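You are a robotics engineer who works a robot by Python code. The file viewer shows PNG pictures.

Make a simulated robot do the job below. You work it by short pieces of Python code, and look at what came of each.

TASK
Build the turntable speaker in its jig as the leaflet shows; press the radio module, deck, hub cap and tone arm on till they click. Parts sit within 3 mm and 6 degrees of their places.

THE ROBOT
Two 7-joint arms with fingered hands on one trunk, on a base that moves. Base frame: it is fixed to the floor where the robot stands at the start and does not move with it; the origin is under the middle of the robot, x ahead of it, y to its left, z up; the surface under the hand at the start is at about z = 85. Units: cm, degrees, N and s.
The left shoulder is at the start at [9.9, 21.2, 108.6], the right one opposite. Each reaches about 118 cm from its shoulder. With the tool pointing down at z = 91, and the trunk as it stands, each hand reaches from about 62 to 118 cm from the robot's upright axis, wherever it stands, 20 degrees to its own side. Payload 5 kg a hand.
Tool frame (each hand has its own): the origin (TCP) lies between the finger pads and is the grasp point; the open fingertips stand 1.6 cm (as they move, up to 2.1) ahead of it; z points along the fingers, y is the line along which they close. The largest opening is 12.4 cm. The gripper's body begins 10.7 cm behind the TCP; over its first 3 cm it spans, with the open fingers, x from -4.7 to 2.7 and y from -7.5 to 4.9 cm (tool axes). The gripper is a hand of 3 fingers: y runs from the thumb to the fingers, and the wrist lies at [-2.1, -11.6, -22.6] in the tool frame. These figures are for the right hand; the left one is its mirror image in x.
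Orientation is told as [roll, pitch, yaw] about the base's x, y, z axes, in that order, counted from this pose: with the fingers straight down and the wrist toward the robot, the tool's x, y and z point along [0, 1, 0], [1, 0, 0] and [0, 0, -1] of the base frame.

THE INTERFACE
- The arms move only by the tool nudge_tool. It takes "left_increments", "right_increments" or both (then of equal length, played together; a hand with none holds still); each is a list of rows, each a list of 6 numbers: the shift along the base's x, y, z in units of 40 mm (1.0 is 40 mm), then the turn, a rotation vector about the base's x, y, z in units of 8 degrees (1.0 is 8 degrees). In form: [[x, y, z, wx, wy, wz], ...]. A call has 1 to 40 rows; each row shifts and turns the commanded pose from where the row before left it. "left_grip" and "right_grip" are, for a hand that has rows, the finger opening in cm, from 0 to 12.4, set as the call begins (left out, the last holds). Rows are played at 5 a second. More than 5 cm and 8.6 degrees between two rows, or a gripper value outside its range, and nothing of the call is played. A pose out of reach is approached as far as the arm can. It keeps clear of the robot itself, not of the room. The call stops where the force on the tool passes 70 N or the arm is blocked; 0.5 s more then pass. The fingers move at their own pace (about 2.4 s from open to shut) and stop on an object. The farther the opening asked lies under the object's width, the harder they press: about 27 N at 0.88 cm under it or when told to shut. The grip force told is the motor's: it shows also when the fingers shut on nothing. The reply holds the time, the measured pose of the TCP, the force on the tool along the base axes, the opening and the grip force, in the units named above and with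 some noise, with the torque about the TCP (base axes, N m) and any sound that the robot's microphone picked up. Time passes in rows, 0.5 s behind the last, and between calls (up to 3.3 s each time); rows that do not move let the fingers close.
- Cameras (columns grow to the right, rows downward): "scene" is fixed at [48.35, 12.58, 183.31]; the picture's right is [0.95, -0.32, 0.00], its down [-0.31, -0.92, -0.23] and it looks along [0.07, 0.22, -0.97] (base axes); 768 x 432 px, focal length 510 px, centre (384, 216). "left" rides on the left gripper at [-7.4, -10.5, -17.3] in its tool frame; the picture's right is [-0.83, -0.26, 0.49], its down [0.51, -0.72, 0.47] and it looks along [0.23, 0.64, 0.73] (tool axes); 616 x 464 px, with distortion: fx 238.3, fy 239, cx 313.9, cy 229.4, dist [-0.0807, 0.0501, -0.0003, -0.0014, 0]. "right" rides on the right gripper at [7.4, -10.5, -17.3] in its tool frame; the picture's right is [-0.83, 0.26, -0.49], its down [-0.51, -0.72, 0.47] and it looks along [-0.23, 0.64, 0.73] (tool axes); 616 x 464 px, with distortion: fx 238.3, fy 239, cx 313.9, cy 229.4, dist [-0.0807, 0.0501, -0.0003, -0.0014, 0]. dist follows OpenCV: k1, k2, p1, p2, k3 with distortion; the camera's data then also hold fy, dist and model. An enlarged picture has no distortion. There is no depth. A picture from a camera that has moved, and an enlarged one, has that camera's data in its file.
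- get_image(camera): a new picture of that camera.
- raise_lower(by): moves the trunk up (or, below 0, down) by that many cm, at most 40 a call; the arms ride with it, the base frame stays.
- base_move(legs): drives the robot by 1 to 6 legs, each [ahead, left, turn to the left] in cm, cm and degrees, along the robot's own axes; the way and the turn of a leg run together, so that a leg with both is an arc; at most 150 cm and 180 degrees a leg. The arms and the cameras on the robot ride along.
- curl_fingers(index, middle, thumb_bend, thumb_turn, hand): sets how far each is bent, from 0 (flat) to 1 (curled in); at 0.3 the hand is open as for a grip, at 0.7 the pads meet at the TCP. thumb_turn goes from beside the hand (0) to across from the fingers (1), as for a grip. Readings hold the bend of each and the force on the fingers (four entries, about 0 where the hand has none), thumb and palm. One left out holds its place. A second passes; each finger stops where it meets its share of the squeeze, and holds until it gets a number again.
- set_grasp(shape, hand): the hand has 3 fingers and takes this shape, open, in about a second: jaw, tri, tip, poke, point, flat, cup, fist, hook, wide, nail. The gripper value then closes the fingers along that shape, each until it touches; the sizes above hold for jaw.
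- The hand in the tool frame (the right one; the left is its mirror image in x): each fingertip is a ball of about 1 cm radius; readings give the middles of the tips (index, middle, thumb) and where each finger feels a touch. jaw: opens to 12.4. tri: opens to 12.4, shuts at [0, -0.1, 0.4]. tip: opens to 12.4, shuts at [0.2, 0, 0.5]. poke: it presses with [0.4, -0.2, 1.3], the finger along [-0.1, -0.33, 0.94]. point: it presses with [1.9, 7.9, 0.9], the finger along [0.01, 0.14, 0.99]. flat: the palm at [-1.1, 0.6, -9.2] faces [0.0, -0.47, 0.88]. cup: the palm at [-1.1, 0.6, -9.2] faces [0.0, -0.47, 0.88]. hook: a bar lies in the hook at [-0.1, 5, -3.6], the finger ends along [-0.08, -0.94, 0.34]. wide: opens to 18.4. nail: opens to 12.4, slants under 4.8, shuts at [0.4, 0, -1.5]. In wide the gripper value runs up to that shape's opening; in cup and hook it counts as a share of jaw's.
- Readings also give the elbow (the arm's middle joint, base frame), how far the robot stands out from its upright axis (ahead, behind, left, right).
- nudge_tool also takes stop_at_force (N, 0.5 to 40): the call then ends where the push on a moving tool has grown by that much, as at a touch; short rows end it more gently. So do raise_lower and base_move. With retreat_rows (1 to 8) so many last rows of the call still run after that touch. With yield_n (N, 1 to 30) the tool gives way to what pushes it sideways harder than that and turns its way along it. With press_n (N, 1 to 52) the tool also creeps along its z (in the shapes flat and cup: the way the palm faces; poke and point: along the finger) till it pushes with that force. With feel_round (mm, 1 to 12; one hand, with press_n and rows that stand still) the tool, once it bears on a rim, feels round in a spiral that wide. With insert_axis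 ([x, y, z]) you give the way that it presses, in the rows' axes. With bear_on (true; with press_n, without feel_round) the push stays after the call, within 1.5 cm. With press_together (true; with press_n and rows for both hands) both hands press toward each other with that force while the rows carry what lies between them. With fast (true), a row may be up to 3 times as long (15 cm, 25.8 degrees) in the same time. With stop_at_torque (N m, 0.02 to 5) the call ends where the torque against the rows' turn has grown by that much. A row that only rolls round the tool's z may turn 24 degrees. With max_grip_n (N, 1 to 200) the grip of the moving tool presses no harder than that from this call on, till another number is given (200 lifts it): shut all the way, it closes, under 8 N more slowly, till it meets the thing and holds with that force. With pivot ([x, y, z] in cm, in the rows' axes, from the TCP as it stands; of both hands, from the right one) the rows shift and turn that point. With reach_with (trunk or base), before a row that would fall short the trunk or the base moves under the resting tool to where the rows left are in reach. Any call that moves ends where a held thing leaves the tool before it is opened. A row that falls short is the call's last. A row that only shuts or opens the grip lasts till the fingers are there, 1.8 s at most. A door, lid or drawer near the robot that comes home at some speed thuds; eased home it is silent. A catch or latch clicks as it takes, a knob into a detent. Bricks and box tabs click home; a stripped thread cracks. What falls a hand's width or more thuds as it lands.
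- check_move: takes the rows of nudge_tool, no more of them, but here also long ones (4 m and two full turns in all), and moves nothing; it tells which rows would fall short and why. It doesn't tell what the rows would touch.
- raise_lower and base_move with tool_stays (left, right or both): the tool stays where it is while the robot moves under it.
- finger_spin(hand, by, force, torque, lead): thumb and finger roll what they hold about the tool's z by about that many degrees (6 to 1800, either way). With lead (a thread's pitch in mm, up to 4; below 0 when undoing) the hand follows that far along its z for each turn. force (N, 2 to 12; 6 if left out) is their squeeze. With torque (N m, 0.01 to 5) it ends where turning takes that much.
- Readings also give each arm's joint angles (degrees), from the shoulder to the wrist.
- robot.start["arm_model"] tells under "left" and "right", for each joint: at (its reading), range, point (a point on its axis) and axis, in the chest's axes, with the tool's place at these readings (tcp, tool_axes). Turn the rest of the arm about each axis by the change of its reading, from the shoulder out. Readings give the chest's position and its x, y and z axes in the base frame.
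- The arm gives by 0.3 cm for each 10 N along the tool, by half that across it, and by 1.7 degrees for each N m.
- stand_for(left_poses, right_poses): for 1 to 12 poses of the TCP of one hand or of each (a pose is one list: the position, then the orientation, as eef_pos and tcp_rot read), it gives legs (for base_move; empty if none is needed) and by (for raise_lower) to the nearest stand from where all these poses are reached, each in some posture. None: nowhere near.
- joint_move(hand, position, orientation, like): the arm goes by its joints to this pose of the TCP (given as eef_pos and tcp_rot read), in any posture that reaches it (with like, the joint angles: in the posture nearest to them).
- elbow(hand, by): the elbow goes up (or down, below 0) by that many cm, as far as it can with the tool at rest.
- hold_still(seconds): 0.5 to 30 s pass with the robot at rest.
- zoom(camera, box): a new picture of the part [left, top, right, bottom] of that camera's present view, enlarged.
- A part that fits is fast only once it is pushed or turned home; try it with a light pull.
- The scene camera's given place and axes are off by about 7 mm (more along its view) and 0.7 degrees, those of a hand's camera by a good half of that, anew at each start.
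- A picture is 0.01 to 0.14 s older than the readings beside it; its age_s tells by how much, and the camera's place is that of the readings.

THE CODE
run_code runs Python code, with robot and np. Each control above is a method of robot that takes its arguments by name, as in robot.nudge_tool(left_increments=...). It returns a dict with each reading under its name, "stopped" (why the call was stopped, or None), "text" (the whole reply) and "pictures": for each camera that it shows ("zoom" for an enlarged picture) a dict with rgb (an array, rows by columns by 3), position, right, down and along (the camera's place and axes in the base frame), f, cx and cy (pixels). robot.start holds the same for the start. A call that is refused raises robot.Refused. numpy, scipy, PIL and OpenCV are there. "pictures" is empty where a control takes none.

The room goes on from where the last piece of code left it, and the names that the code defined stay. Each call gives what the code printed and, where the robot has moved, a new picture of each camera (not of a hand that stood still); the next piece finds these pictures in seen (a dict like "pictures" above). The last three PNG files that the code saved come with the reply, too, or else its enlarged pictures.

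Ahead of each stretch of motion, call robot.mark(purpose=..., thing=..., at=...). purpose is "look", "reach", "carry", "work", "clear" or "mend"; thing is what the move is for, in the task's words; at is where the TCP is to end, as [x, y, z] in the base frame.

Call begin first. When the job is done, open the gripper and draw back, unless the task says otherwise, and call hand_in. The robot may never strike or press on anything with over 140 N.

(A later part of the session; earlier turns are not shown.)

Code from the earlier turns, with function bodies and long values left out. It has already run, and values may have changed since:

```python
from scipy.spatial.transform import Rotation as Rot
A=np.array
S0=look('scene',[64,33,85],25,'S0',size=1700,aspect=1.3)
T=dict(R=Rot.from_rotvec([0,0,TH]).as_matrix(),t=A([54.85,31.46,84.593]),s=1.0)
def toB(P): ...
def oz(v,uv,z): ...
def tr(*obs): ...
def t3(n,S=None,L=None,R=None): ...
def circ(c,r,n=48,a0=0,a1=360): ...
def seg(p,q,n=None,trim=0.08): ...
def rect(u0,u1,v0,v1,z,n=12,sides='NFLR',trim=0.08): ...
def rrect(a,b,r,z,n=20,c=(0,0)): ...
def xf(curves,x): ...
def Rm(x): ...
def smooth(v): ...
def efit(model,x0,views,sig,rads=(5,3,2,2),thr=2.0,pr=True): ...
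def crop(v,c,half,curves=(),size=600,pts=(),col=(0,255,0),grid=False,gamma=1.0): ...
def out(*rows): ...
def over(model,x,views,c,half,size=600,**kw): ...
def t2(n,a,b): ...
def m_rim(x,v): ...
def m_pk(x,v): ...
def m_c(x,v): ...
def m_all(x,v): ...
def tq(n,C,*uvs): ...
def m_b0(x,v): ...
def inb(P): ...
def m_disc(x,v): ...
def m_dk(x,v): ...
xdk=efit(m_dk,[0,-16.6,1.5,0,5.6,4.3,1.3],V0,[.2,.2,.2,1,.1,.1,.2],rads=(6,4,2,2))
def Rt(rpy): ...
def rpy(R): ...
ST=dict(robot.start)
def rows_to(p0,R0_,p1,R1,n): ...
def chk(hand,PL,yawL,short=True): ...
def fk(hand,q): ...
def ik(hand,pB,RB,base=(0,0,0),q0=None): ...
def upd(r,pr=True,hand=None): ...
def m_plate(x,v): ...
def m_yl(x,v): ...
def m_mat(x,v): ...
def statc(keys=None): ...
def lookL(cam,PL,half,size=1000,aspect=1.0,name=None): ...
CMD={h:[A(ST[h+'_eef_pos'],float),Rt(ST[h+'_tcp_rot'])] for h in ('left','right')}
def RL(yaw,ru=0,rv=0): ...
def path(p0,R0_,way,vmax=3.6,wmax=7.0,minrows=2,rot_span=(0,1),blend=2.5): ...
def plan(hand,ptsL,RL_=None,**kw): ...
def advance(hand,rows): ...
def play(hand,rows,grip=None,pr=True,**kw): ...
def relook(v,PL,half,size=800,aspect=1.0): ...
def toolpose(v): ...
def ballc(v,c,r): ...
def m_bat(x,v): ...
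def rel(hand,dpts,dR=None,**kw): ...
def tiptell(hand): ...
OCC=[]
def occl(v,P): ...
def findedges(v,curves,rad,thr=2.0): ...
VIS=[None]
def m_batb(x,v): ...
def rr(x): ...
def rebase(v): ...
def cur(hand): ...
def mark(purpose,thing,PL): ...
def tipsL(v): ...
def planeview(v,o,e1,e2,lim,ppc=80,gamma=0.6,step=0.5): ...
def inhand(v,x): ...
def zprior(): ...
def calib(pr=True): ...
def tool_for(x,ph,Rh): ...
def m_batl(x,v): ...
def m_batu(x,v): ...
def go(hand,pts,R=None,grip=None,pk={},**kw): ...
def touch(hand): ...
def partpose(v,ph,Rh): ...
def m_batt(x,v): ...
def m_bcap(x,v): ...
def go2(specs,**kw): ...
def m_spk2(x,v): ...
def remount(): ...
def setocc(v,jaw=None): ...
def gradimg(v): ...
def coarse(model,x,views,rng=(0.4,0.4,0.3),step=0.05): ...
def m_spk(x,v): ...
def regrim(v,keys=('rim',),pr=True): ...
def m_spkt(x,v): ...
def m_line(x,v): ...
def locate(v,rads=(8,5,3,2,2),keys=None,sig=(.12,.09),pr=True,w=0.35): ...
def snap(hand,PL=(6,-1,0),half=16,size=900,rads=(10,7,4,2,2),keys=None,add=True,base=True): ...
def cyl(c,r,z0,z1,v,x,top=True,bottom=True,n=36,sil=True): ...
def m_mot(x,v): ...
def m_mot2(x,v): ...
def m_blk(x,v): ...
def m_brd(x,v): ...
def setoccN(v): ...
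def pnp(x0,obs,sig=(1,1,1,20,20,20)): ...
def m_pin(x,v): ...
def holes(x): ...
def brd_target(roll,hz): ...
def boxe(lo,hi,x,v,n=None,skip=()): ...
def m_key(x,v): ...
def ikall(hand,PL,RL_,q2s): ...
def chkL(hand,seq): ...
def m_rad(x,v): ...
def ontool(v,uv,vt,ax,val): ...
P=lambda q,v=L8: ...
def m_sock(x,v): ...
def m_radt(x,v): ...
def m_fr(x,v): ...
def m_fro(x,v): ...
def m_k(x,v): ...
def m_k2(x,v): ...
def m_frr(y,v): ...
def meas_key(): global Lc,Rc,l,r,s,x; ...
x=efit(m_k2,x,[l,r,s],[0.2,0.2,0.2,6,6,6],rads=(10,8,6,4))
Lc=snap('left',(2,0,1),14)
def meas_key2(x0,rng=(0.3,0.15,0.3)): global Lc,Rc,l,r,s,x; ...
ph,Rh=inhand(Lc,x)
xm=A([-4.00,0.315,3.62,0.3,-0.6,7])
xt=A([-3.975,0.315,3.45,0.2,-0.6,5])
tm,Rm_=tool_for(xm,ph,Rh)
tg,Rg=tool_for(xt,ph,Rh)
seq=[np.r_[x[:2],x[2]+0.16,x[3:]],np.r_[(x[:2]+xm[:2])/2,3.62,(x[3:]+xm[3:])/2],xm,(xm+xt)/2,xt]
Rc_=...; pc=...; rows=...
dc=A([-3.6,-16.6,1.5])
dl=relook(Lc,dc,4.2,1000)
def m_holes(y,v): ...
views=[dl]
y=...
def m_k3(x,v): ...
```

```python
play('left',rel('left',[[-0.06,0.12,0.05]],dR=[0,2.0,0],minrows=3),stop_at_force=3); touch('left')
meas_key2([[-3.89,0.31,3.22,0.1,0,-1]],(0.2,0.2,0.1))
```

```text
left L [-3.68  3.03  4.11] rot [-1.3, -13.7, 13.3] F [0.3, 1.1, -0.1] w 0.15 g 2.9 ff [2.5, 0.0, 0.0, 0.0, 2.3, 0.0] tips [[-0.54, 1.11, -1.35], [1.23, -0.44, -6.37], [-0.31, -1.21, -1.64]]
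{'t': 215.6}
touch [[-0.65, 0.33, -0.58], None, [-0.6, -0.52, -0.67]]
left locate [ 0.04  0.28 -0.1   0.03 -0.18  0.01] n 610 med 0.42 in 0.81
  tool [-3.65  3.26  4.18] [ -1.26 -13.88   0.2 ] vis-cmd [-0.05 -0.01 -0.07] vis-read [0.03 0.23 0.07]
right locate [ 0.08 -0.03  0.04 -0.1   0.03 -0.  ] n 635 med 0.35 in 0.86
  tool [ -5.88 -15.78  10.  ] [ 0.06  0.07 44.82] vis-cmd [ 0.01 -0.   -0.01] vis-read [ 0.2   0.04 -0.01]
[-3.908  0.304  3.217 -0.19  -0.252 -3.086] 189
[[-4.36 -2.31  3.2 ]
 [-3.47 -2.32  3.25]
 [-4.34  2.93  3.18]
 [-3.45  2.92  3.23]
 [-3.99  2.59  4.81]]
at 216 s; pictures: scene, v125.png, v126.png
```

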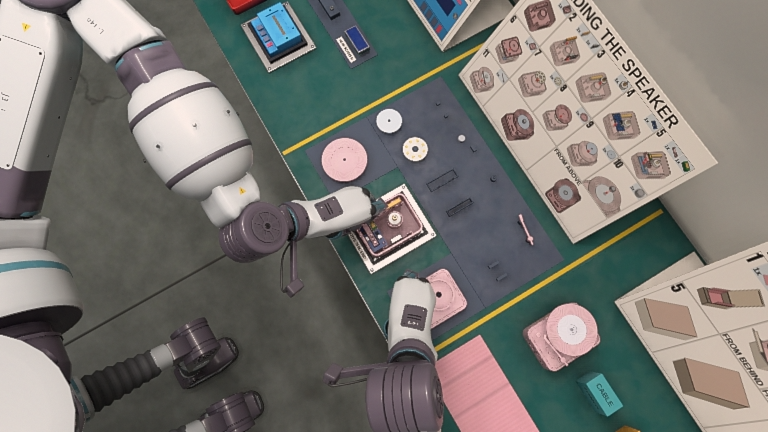

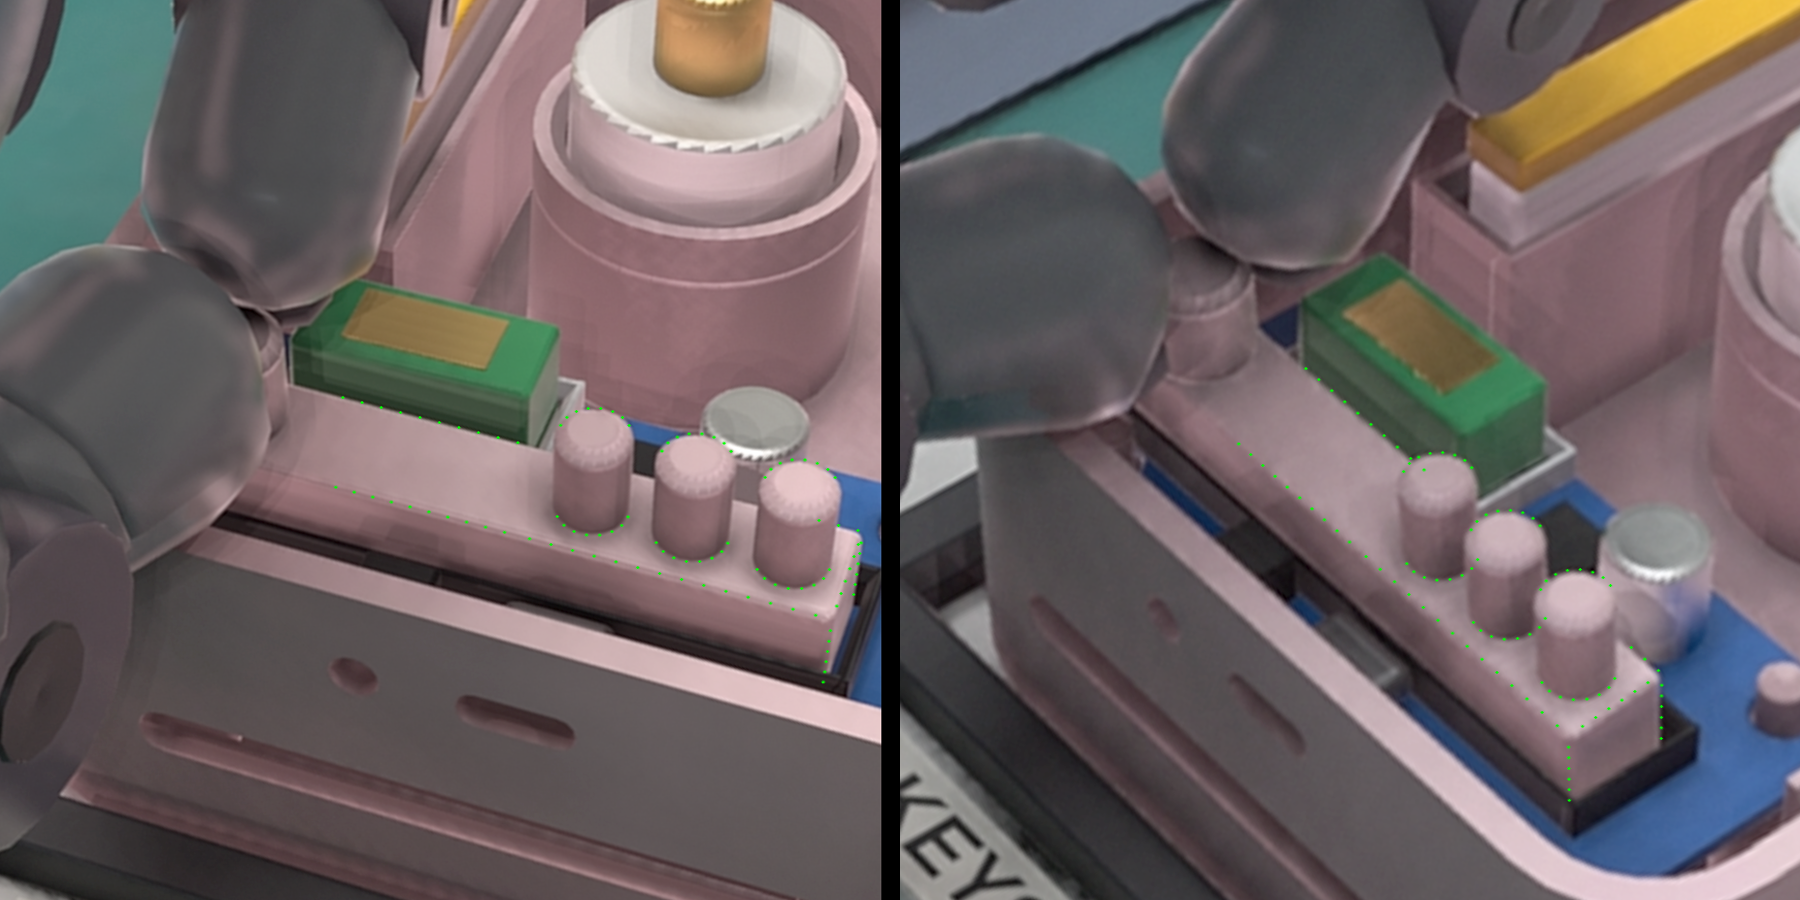

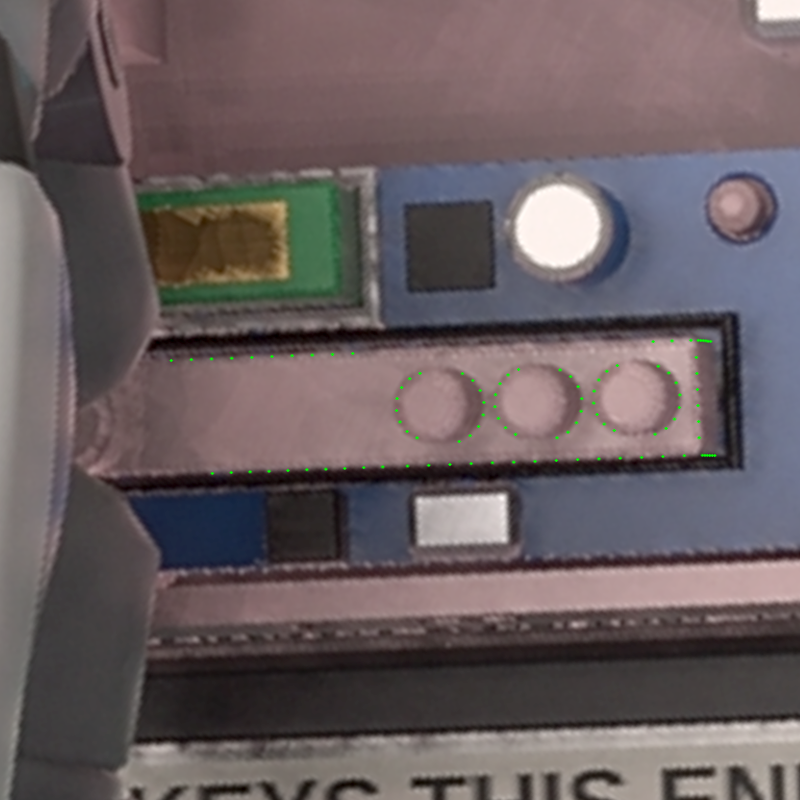

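```python
mark('clear','key strip',cur('left')[0]+[0,0,2.2])
rows=[list(np.r_[T['R']@A([0,0,d])/4,0,0,0]) for d in (0.0,0.03,0.15,0.4,0.7,0.9)]
play('left',rows,grip=0.7); touch('left')
meas_key2([[-3.9,0.31,3.2,0.0,0,0]],(0.2,0.2,0.05))
for h,seq in (('left',[(A([3,10,9]),RL(-40)),(A([9,17,9]),RL(-90)),(A([13.05,11.25,1.8]),RL(-90)),(A([1.7,0.4,6]),RL(-90)),(A([-0.5,16.6,1.8]),RL(-90))]),('right',[(A([0.1,-16.6,5]),RL(90)),(A([0.1,-16.6,1.8]),RL(90)),(A([0.1,-16.6,8]),RL(90))])):
    print(h,chkL(h,seq))
```

```text
left L [-3.78  2.99  6.37] rot [-1.2, -13.8, 13.3] F [-0.1, -1.0, 0.2] w 0.71 g 0.0 ff [0.1, 0.1, 0.0, 0.1, 0.0, 0.0] tips [[-0.6, 1.4, -1.41], [1.16, -0.38, -5.69], [-0.33, -1.38, -1.69]]
{'t': 217.8}
touch None
left locate [-0.01  0.2   0.05  0.02 -0.06 -0.03] n 651 med 0.33 in 0.83
  tool [-3.67  3.25  6.38] [ -1.38 -13.79   0.2 ] vis-cmd [-0.01 -0.01 -0.  ] vis-read [0.12 0.25 0.  ]
right locate [ 0.07 -0.01  0.08 -0.14  0.06 -0.01] n 672 med 0.36 in 0.88
  tool [ -5.91 -15.79  10.05] [ 0.05  0.11 44.81] vis-cmd [-0.03 -0.01  0.05] vis-read [0.19 0.05 0.02]
[-3.907  0.264  3.143  0.602 -0.928  0.956] 196
[[-4.32 -2.36  3.19]
 [-3.43 -2.35  3.18]
 [-4.38  2.88  3.11]
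 [-3.49  2.89  3.09]
 [-3.9   2.57  4.71]]
left every row is in reach
right every row is in reach
at 218 s; pictures: scene, left, v127.png, v128.png
```

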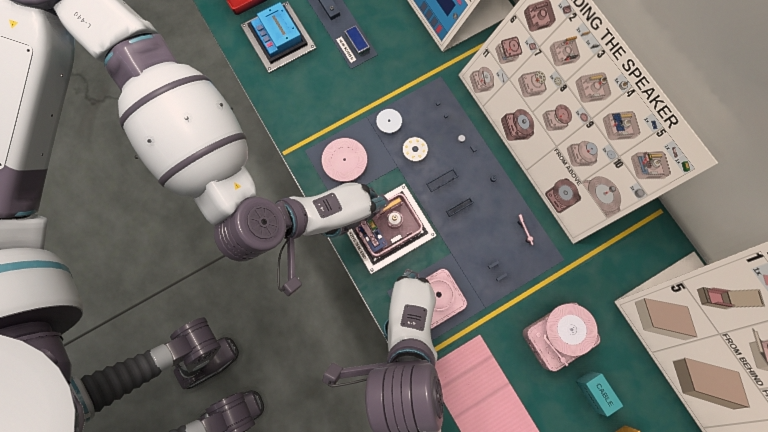

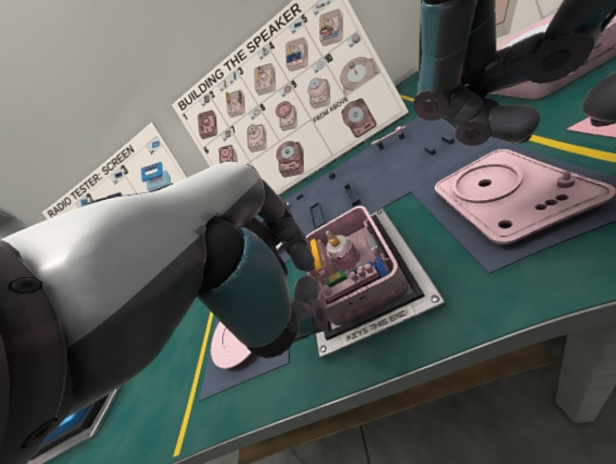

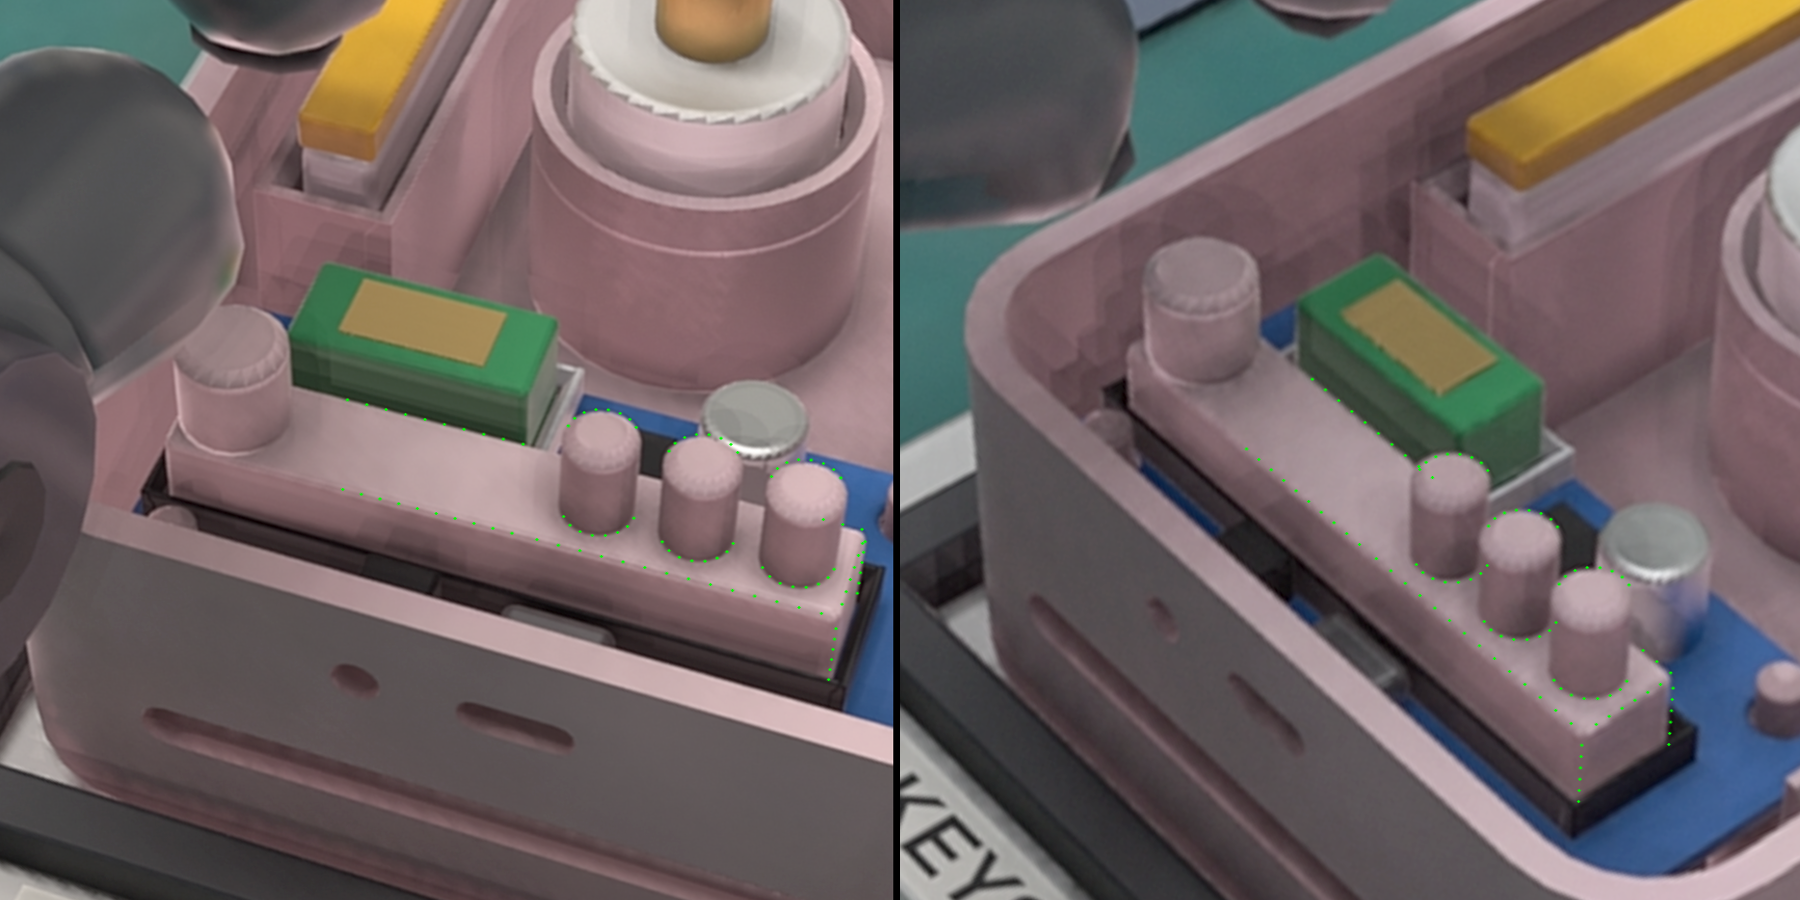

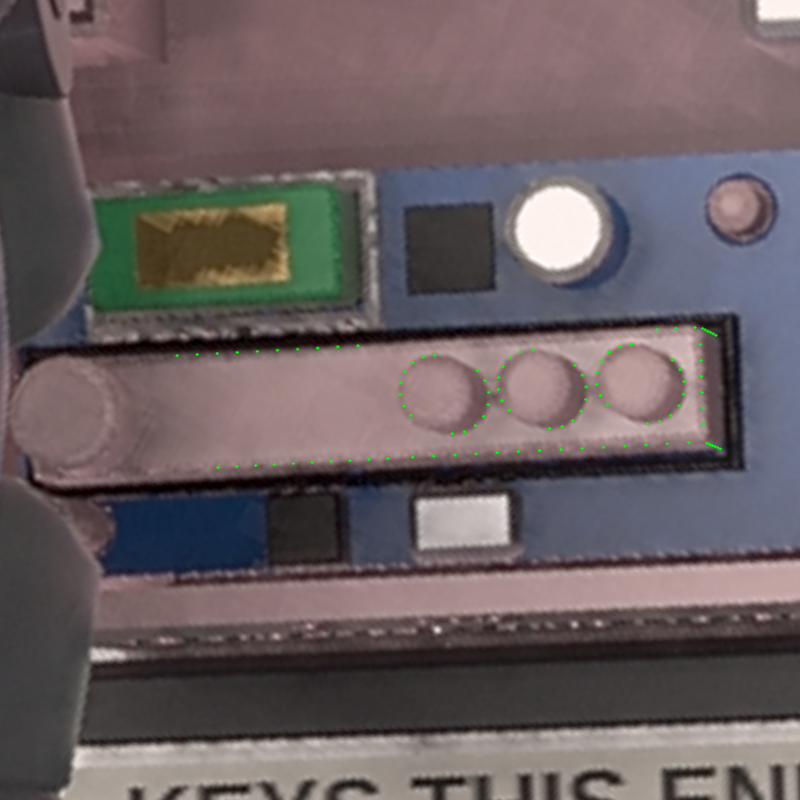

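```python
xkf=x.copy()
mark('reach','deck',[0.1,-16.6,1.85])
p0=cur('left')[0]
go2({'left':([p0+[0.5,1.5,3.0],[9,17,9]],RL(-90),12.4,dict(vmax=2.6,rot_span=(0.15,1))),'right':([[0.1,-16.6,5.2]],RL(90),12.4,dict(vmax=2.6))})
upd(robot.set_grasp(shape='jaw',hand='right'),hand='right')
OCC.clear()
L23=snap('left',(3,-2,1),18); R23=snap('right',(3,-8,1),16)
dc=A([0,-16.6,1.5])
a=relook(R23,dc,9,900); b=relook(L23,dc,9,900)
out([crop(a,dc,8.8,m_dk(xdk,a),900),crop(b,dc,8.8,m_dk(xdk,b),900)])
print([t.round(2) for t in tipsL(R23)])
```

```text
left L [ 9.09 17.    9.02] rot [0.2, -0.2, -76.9] F [0.3, 0.0, -0.5] w 10.97 g 0.1 ff [0.0, 0.0, 0.1, 0.0, 0.1, 0.1] tips [[-0.12, 7.09, 0.26], [1.16, -0.38, -5.69], [-0.01, -7.16, 0.18]]
right L [  0.05 -16.75   5.13] rot [-0.1, -0.3, 103.1] F [0.1, 0.6, -0.6] w 11.76 g 0.1 ff [0.0, 0.0, 0.1, 0.0, 0.1, 0.1] tips [[0.02, 7.13, 0.29], [-1.2, -0.37, -5.69], [0.02, -7.18, 0.28]]
{'t': 222.3}
right L [  0.04 -16.75   5.15] rot [-0.1, -0.2, 103.1] F [0.2, 0.7, 0.1] w 11.25 g 0.0 ff [0.1, 0.1, 0.0, 0.0, 0.1, 0.0] tips [[0.72, 7.21, 0.38], [-1.6, 6.62, 0.59], [0.02, -7.18, 0.28]]
{'t': 223.2}
left locate [-0.15 -0.13 -0.07  0.03 -0.08  0.06] n 764 med 0.37 in 0.81
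  tool [ 9.05 16.78  9.03] [  0.5   -0.11 -89.85] vis-cmd [ 0.05 -0.22  0.03] vis-read [-0.  -0.2  0. ]
right locate [-0.01 -0.07  0.18 -0.05  0.    0.01] n 597 med 0.38 in 0.8
  tool [  0.12 -16.59   5.27] [-0.21 -0.05 90.1 ] vis-cmd [0.02 0.01 0.07] vis-read [0.08 0.16 0.12]
[array([-0.61, -9.38,  4.9 ]), array([ 1.71, -9.97,  4.69]), array([  0.11, -23.77,   4.99])]
at 239 s; pictures: scene, right, left, v129.png
```

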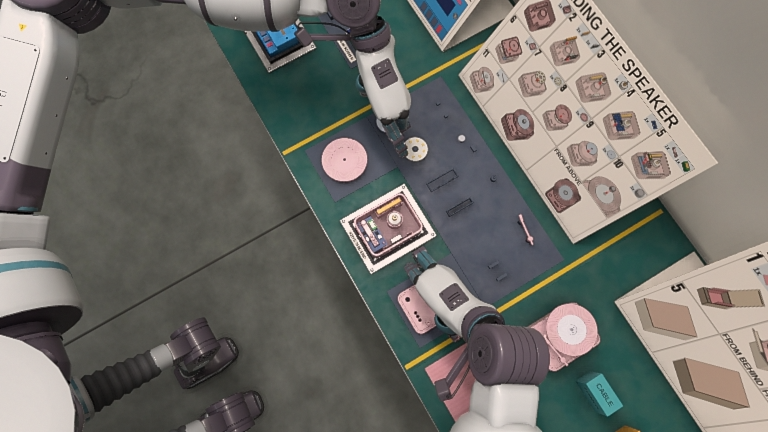

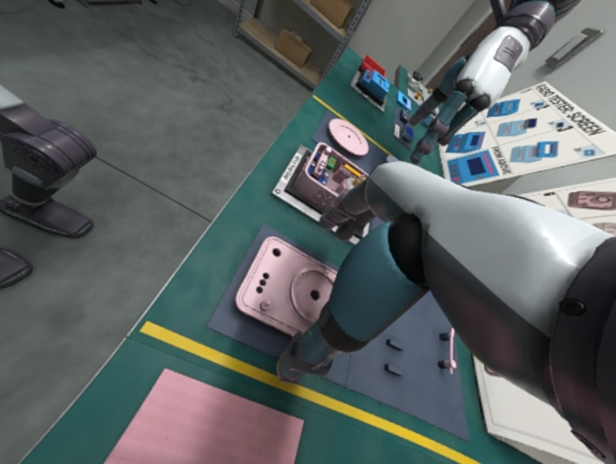

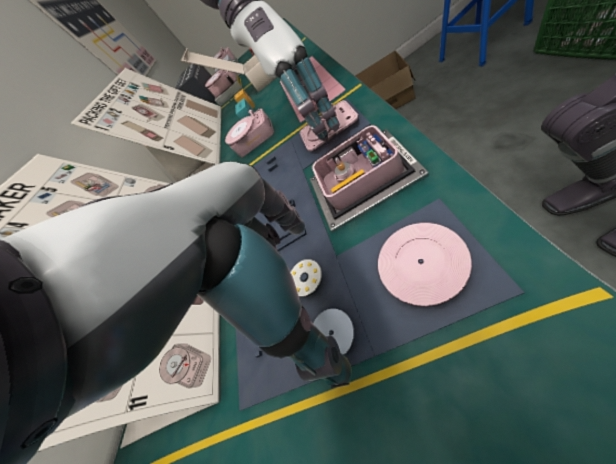

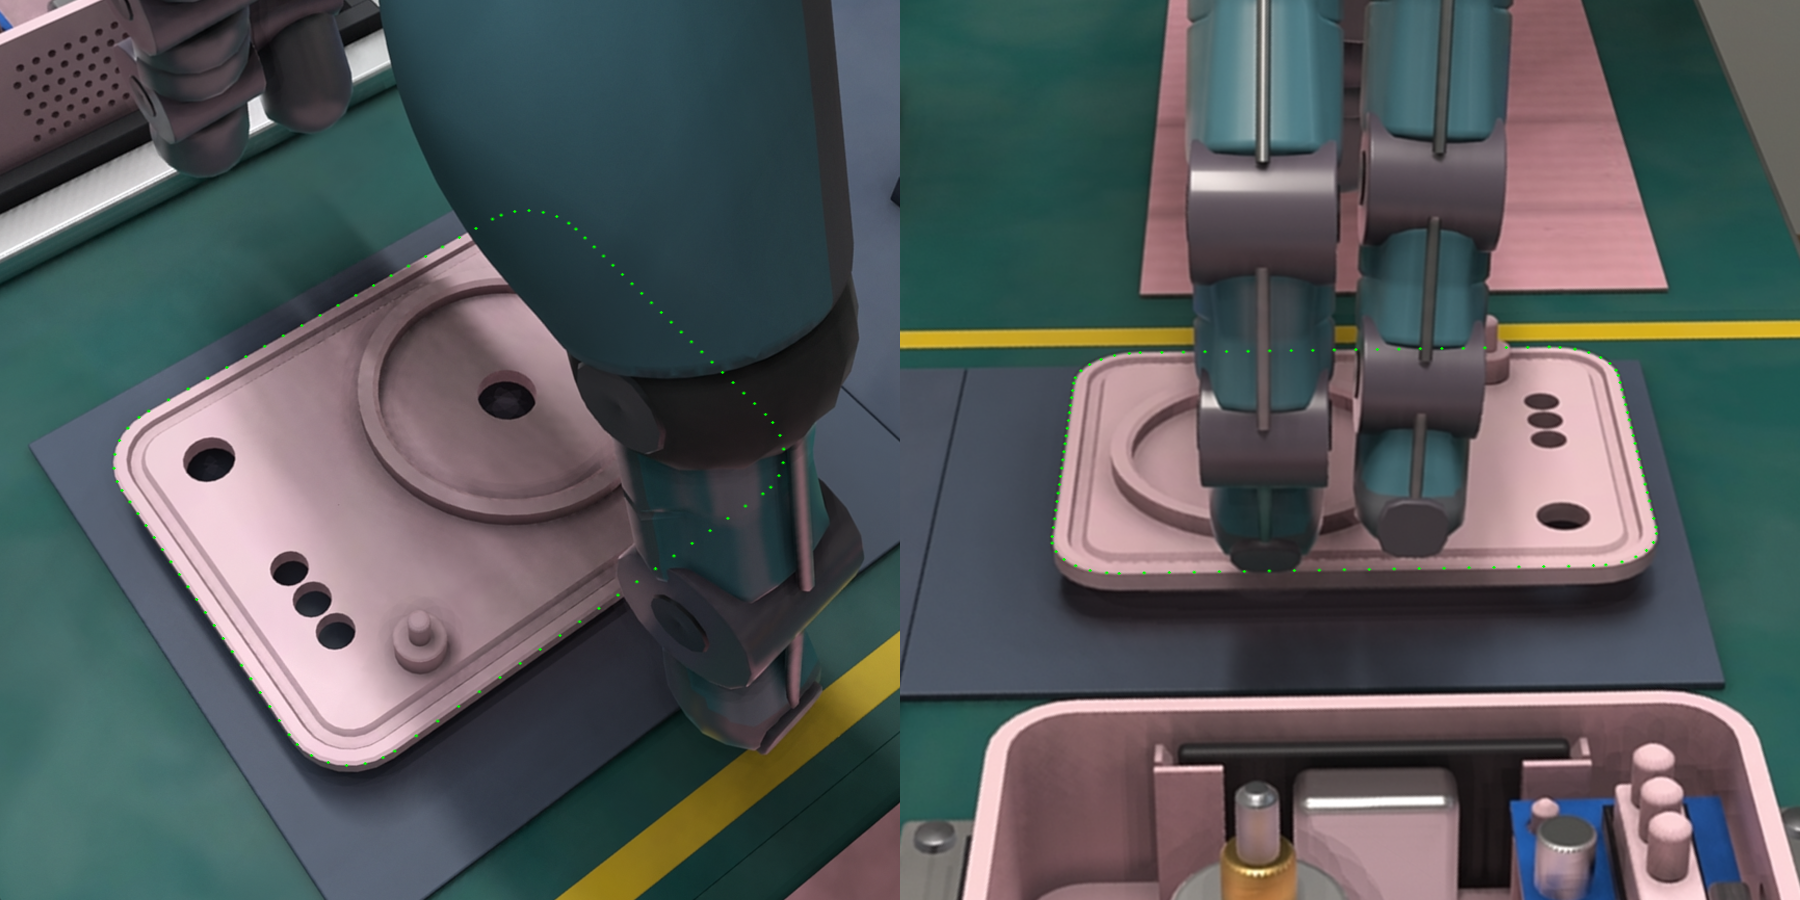

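```python
OCC.clear()
L23=snap('left',(3,-2,1),18); R23=snap('right',(3,-8,1),16)
cc=A([-3.9,0.3,4.3])
l=relook(L23,cc,3.6,900); r=relook(R23,cc,3.6,900); s=lookL('scene',cc,3.6,900)
def m_k4(x,v):
    R=Rm(VIS[0]); cam=(v['p']-A(VIS[0][:3]))@R; az=np.degrees(np.arctan2(cam[1],cam[0])); o=[]; t=0.925
    for cy,r_,rt in [(2.279,0.42,0.405)]+[(-0.664-0.77*i,0.28,0.265) for i in range(3)]:
        o.append(circ([0,cy,1.73],rt,10,az+110,az+250)); o.append(circ([0,cy,t+0.01],r_,10,az-70,az+70))
    o+=[seg([-0.445,-2.5,t],[-0.445,2.5,t],24,0.02),seg([0.445,-2.5,t],[0.445,2.5,t],24,0.02)]
    return xf(o,x)
x=A([-3.9,0.3,3.2,0.3,0,0]); VIS[0]=x
xkf=efit(m_k4,x,[l,s],[0.1,0.1,0.05,2,1,1],rads=(8,6,4,3)); 
mc=A([1.67,0.365,5.2]); lm=relook(L23,mc,1.8,600); sm=lookL('scene',mc,1.8,600)
def m_sh(y,v):
    x6=[y[0],y[1],0,0,0,0]; VIS[0]=x6
    return cyl([0,0],y[3],y[2]-0.85,y[2],v,x6,top=False,bottom=True)+cyl([0,0],y[5],y[2],y[4],v,x6,top=False,bottom=True)+cyl([0,0],1.2,3.9,4.15,v,x6,top=True,bottom=False,sil=False)
ysh=efit(m_sh,[1.67,0.365,5.1,0.5,6.1,0.275],[lm,sm],[0.1,0.1,0.05,0.03,0.05,0.02],rads=(8,6,4,3))
ec=A([-4.5,-12.6,1.3]); le=relook(L23,ec,2.2,800); re_=relook(R23,[-5,-20.2,1.3],2.2,800)
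cv=[xf(rrect(5.605,4.307,1.306,0),[xdk[0],xdk[1],z,0])[k] for z in (1.45,1.1) for k in range(len(rrect(5.605,4.307,1.306,0)))]
VIS[0]=xkf
out([crop(l,cc,3.5,m_k4(xkf,l),900),crop(s,cc,3.5,m_k4(xkf,s),900)],[crop(lm,mc,1.7,m_sh(ysh,lm),600),crop(sm,mc,1.7,m_sh(ysh,sm),600)],[crop(le,ec,2.1,cv,800,gamma=0.6),crop(re_,[-5,-20.2,1.3],2.1,cv,800,gamma=0.6)])
```

```text
left locate [-0.13 -0.15 -0.07  0.03 -0.07  0.04] n 758 med 0.35 in 0.84
  tool [ 9.05 16.78  9.03] [  0.49  -0.12 -89.85] vis-cmd [ 0.   -0.01 -0.01] vis-read [ 0.   -0.21 -0.01]
right locate [-0.01 -0.07  0.18 -0.05  0.    0.02] n 596 med 0.38 in 0.8
  tool [  0.12 -16.59   5.27] [-0.21 -0.05 90.1 ] vis-cmd [ 0. -0. -0.] vis-read [0.08 0.16 0.12]
[-3.924  0.286  3.187  1.18   0.055  1.03 ] | n [109, 116] of [128, 128] med 0.83 sd [0.005 0.003 0.003 0.05  0.073 0.242]
[1.681 0.37  5.059 0.5   6.1   0.261] | n [79, 95] of [104, 104] med 0.94 sd [0.001 0.002 0.004 0.002 0.071 0.001]
at 259 s; pictures: v130.png, v131.png, v132.png
```

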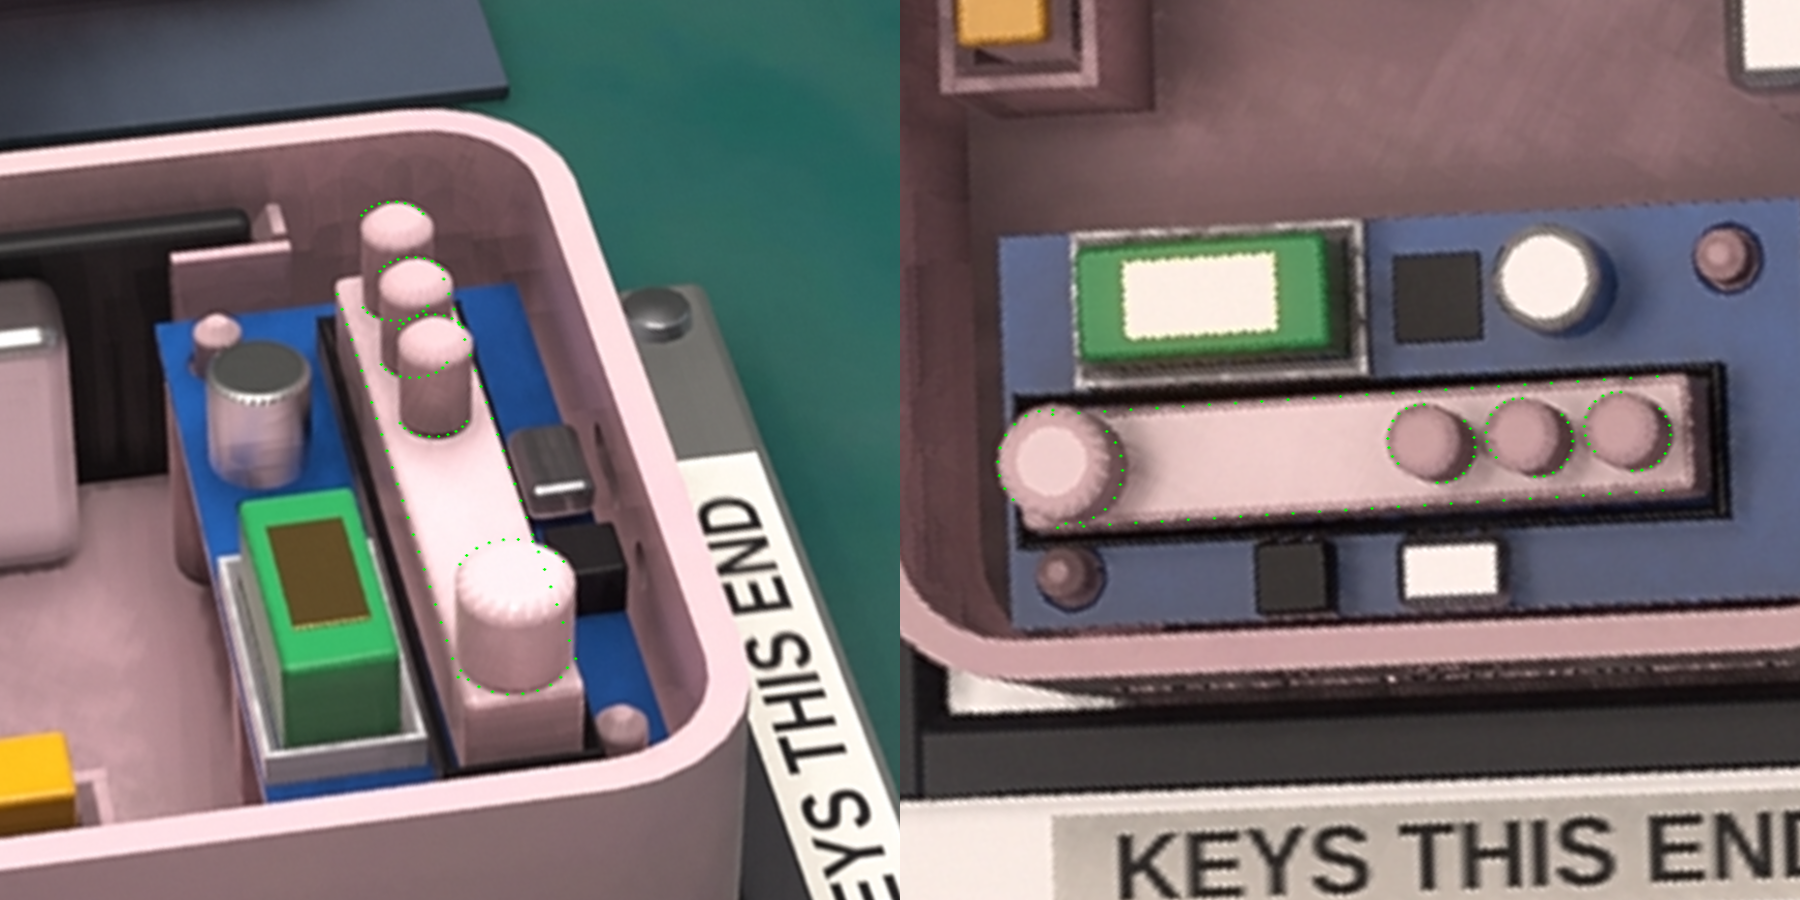

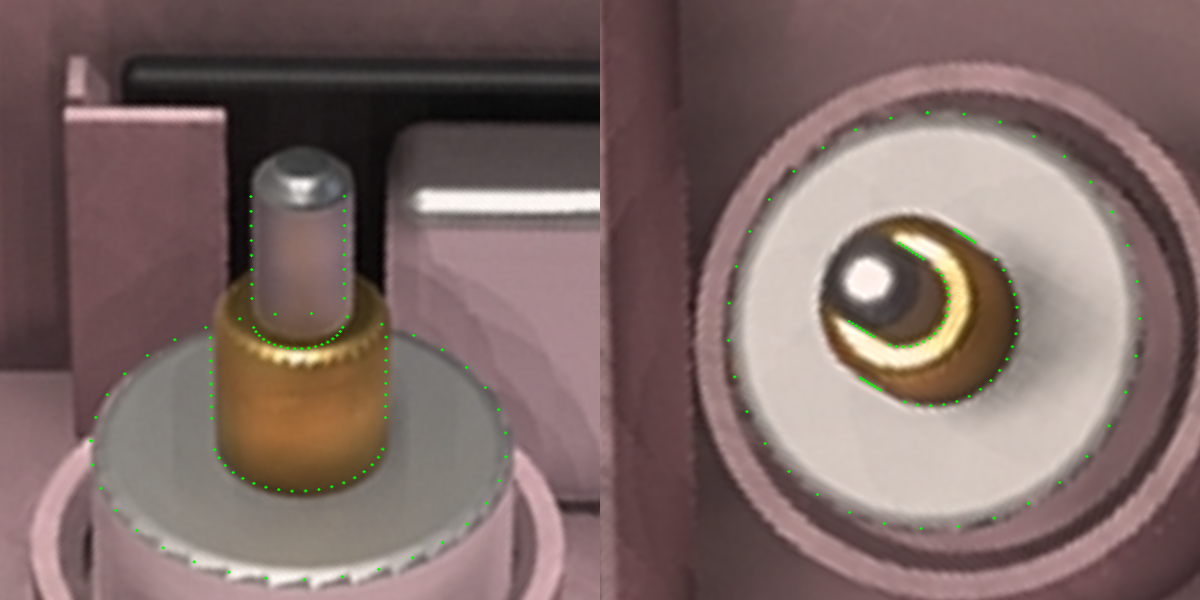

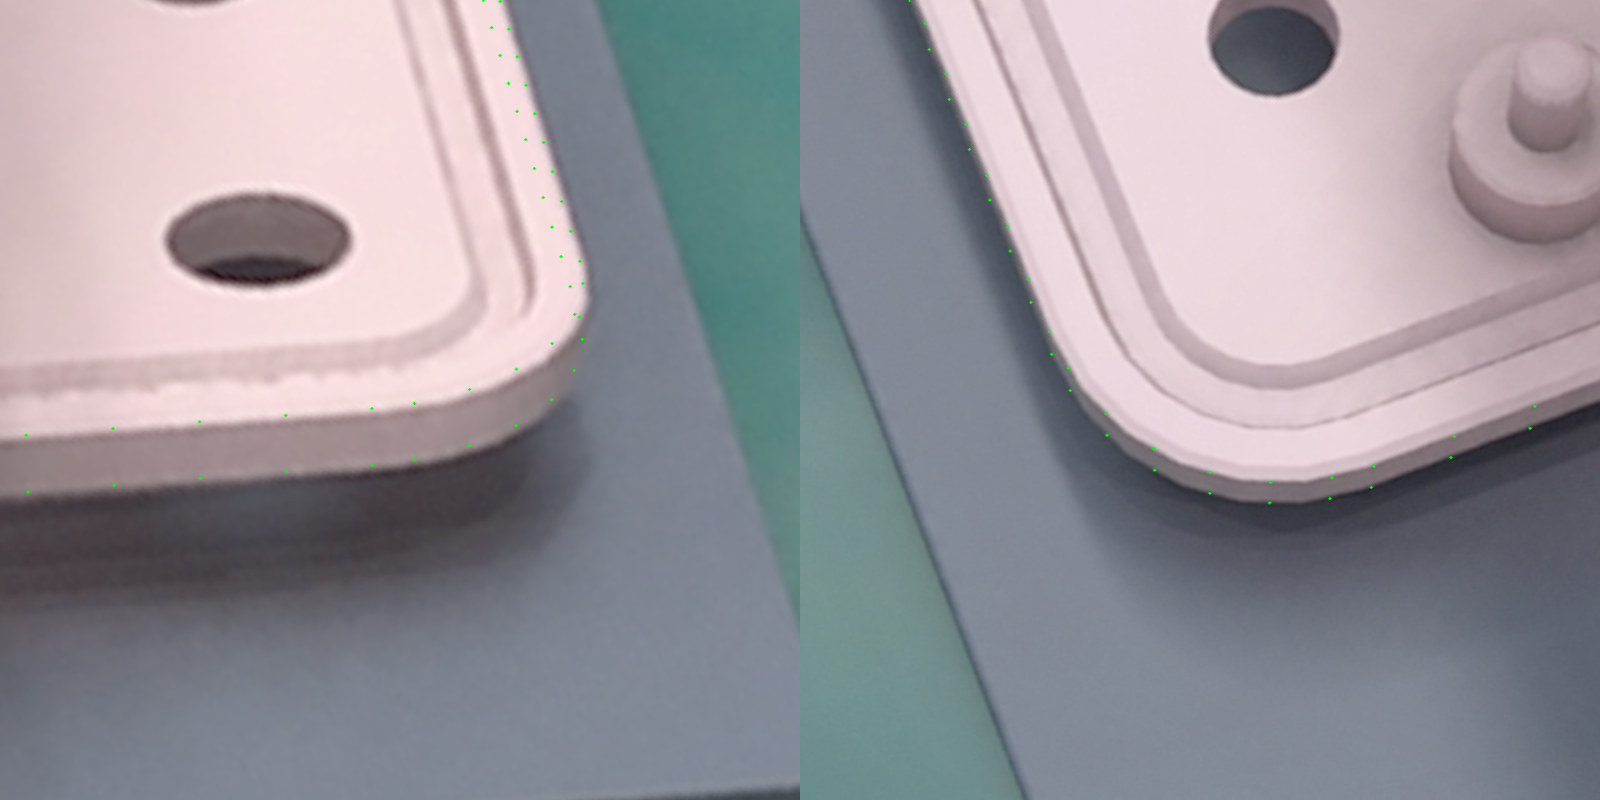

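```python
Rg=RL(90); tg=A([xdk[0]+0.05,xdk[1],1.95])
mark('reach','deck',tg)
go('right',[tg],Rg,grip=9.5,pk=dict(vmax=1.0,minrows=5),stop_at_force=4); touch('right')
t0=ST['t']
OCC.clear()
R24=snap('right',(3,-8,1),16); L24=snap('left',(3,-2,1),18)
print([t.round(2) for t in tipsL(R24)])
a=relook(R24,dc,8,900); b=relook(L24,[0.5,-12,1.3],3.5,900)
cv=[q for z in (1.44,1.08) for q in xf(rrect(5.605,4.307,1.306,0),[xdk[0],xdk[1],z,0])]
out([crop(a,dc,7.8,cv,900,pts=tipsL(R24),gamma=0.8),crop(b,[0.5,-12,1.3],3.4,cv,900,pts=tipsL(R24),gamma=0.8)])
```

```text
right L [  0.07 -16.73   1.8 ] rot [0.0, 0.0, 103.2] F [-0.4, 0.2, 0.9] w 9.68 g 0.1 ff [0.0, 0.1, 0.1, 0.1, 0.0, 0.0] tips [[0.84, 5.72, 0.55], [-1.43, 5.75, 0.47], [-0.04, -5.86, 0.43]]
{'t': 260.5}
touch None
right locate [ 0.04 -0.12  0.11 -0.05  0.02  0.01] n 581 med 0.37 in 0.86
  tool [  0.07 -16.61   1.9 ] [-0.13 -0.05 90.11] vis-cmd [ 0.03 -0.01 -0.05] vis-read [-0.    0.12  0.1 ]
left locate [-0.14 -0.14 -0.08  0.02 -0.06  0.04] n 782 med 0.37 in 0.82
  tool [ 9.06 16.78  9.02] [  0.48  -0.13 -89.86] vis-cmd [ 0.    0.   -0.01] vis-read [ 0.   -0.21 -0.01]
[array([ -0.78, -10.89,   1.35]), array([  1.49, -10.86,   1.44]), array([  0.12, -22.47,   1.47])]
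at 278 s; pictures: scene, right, v133.png
```

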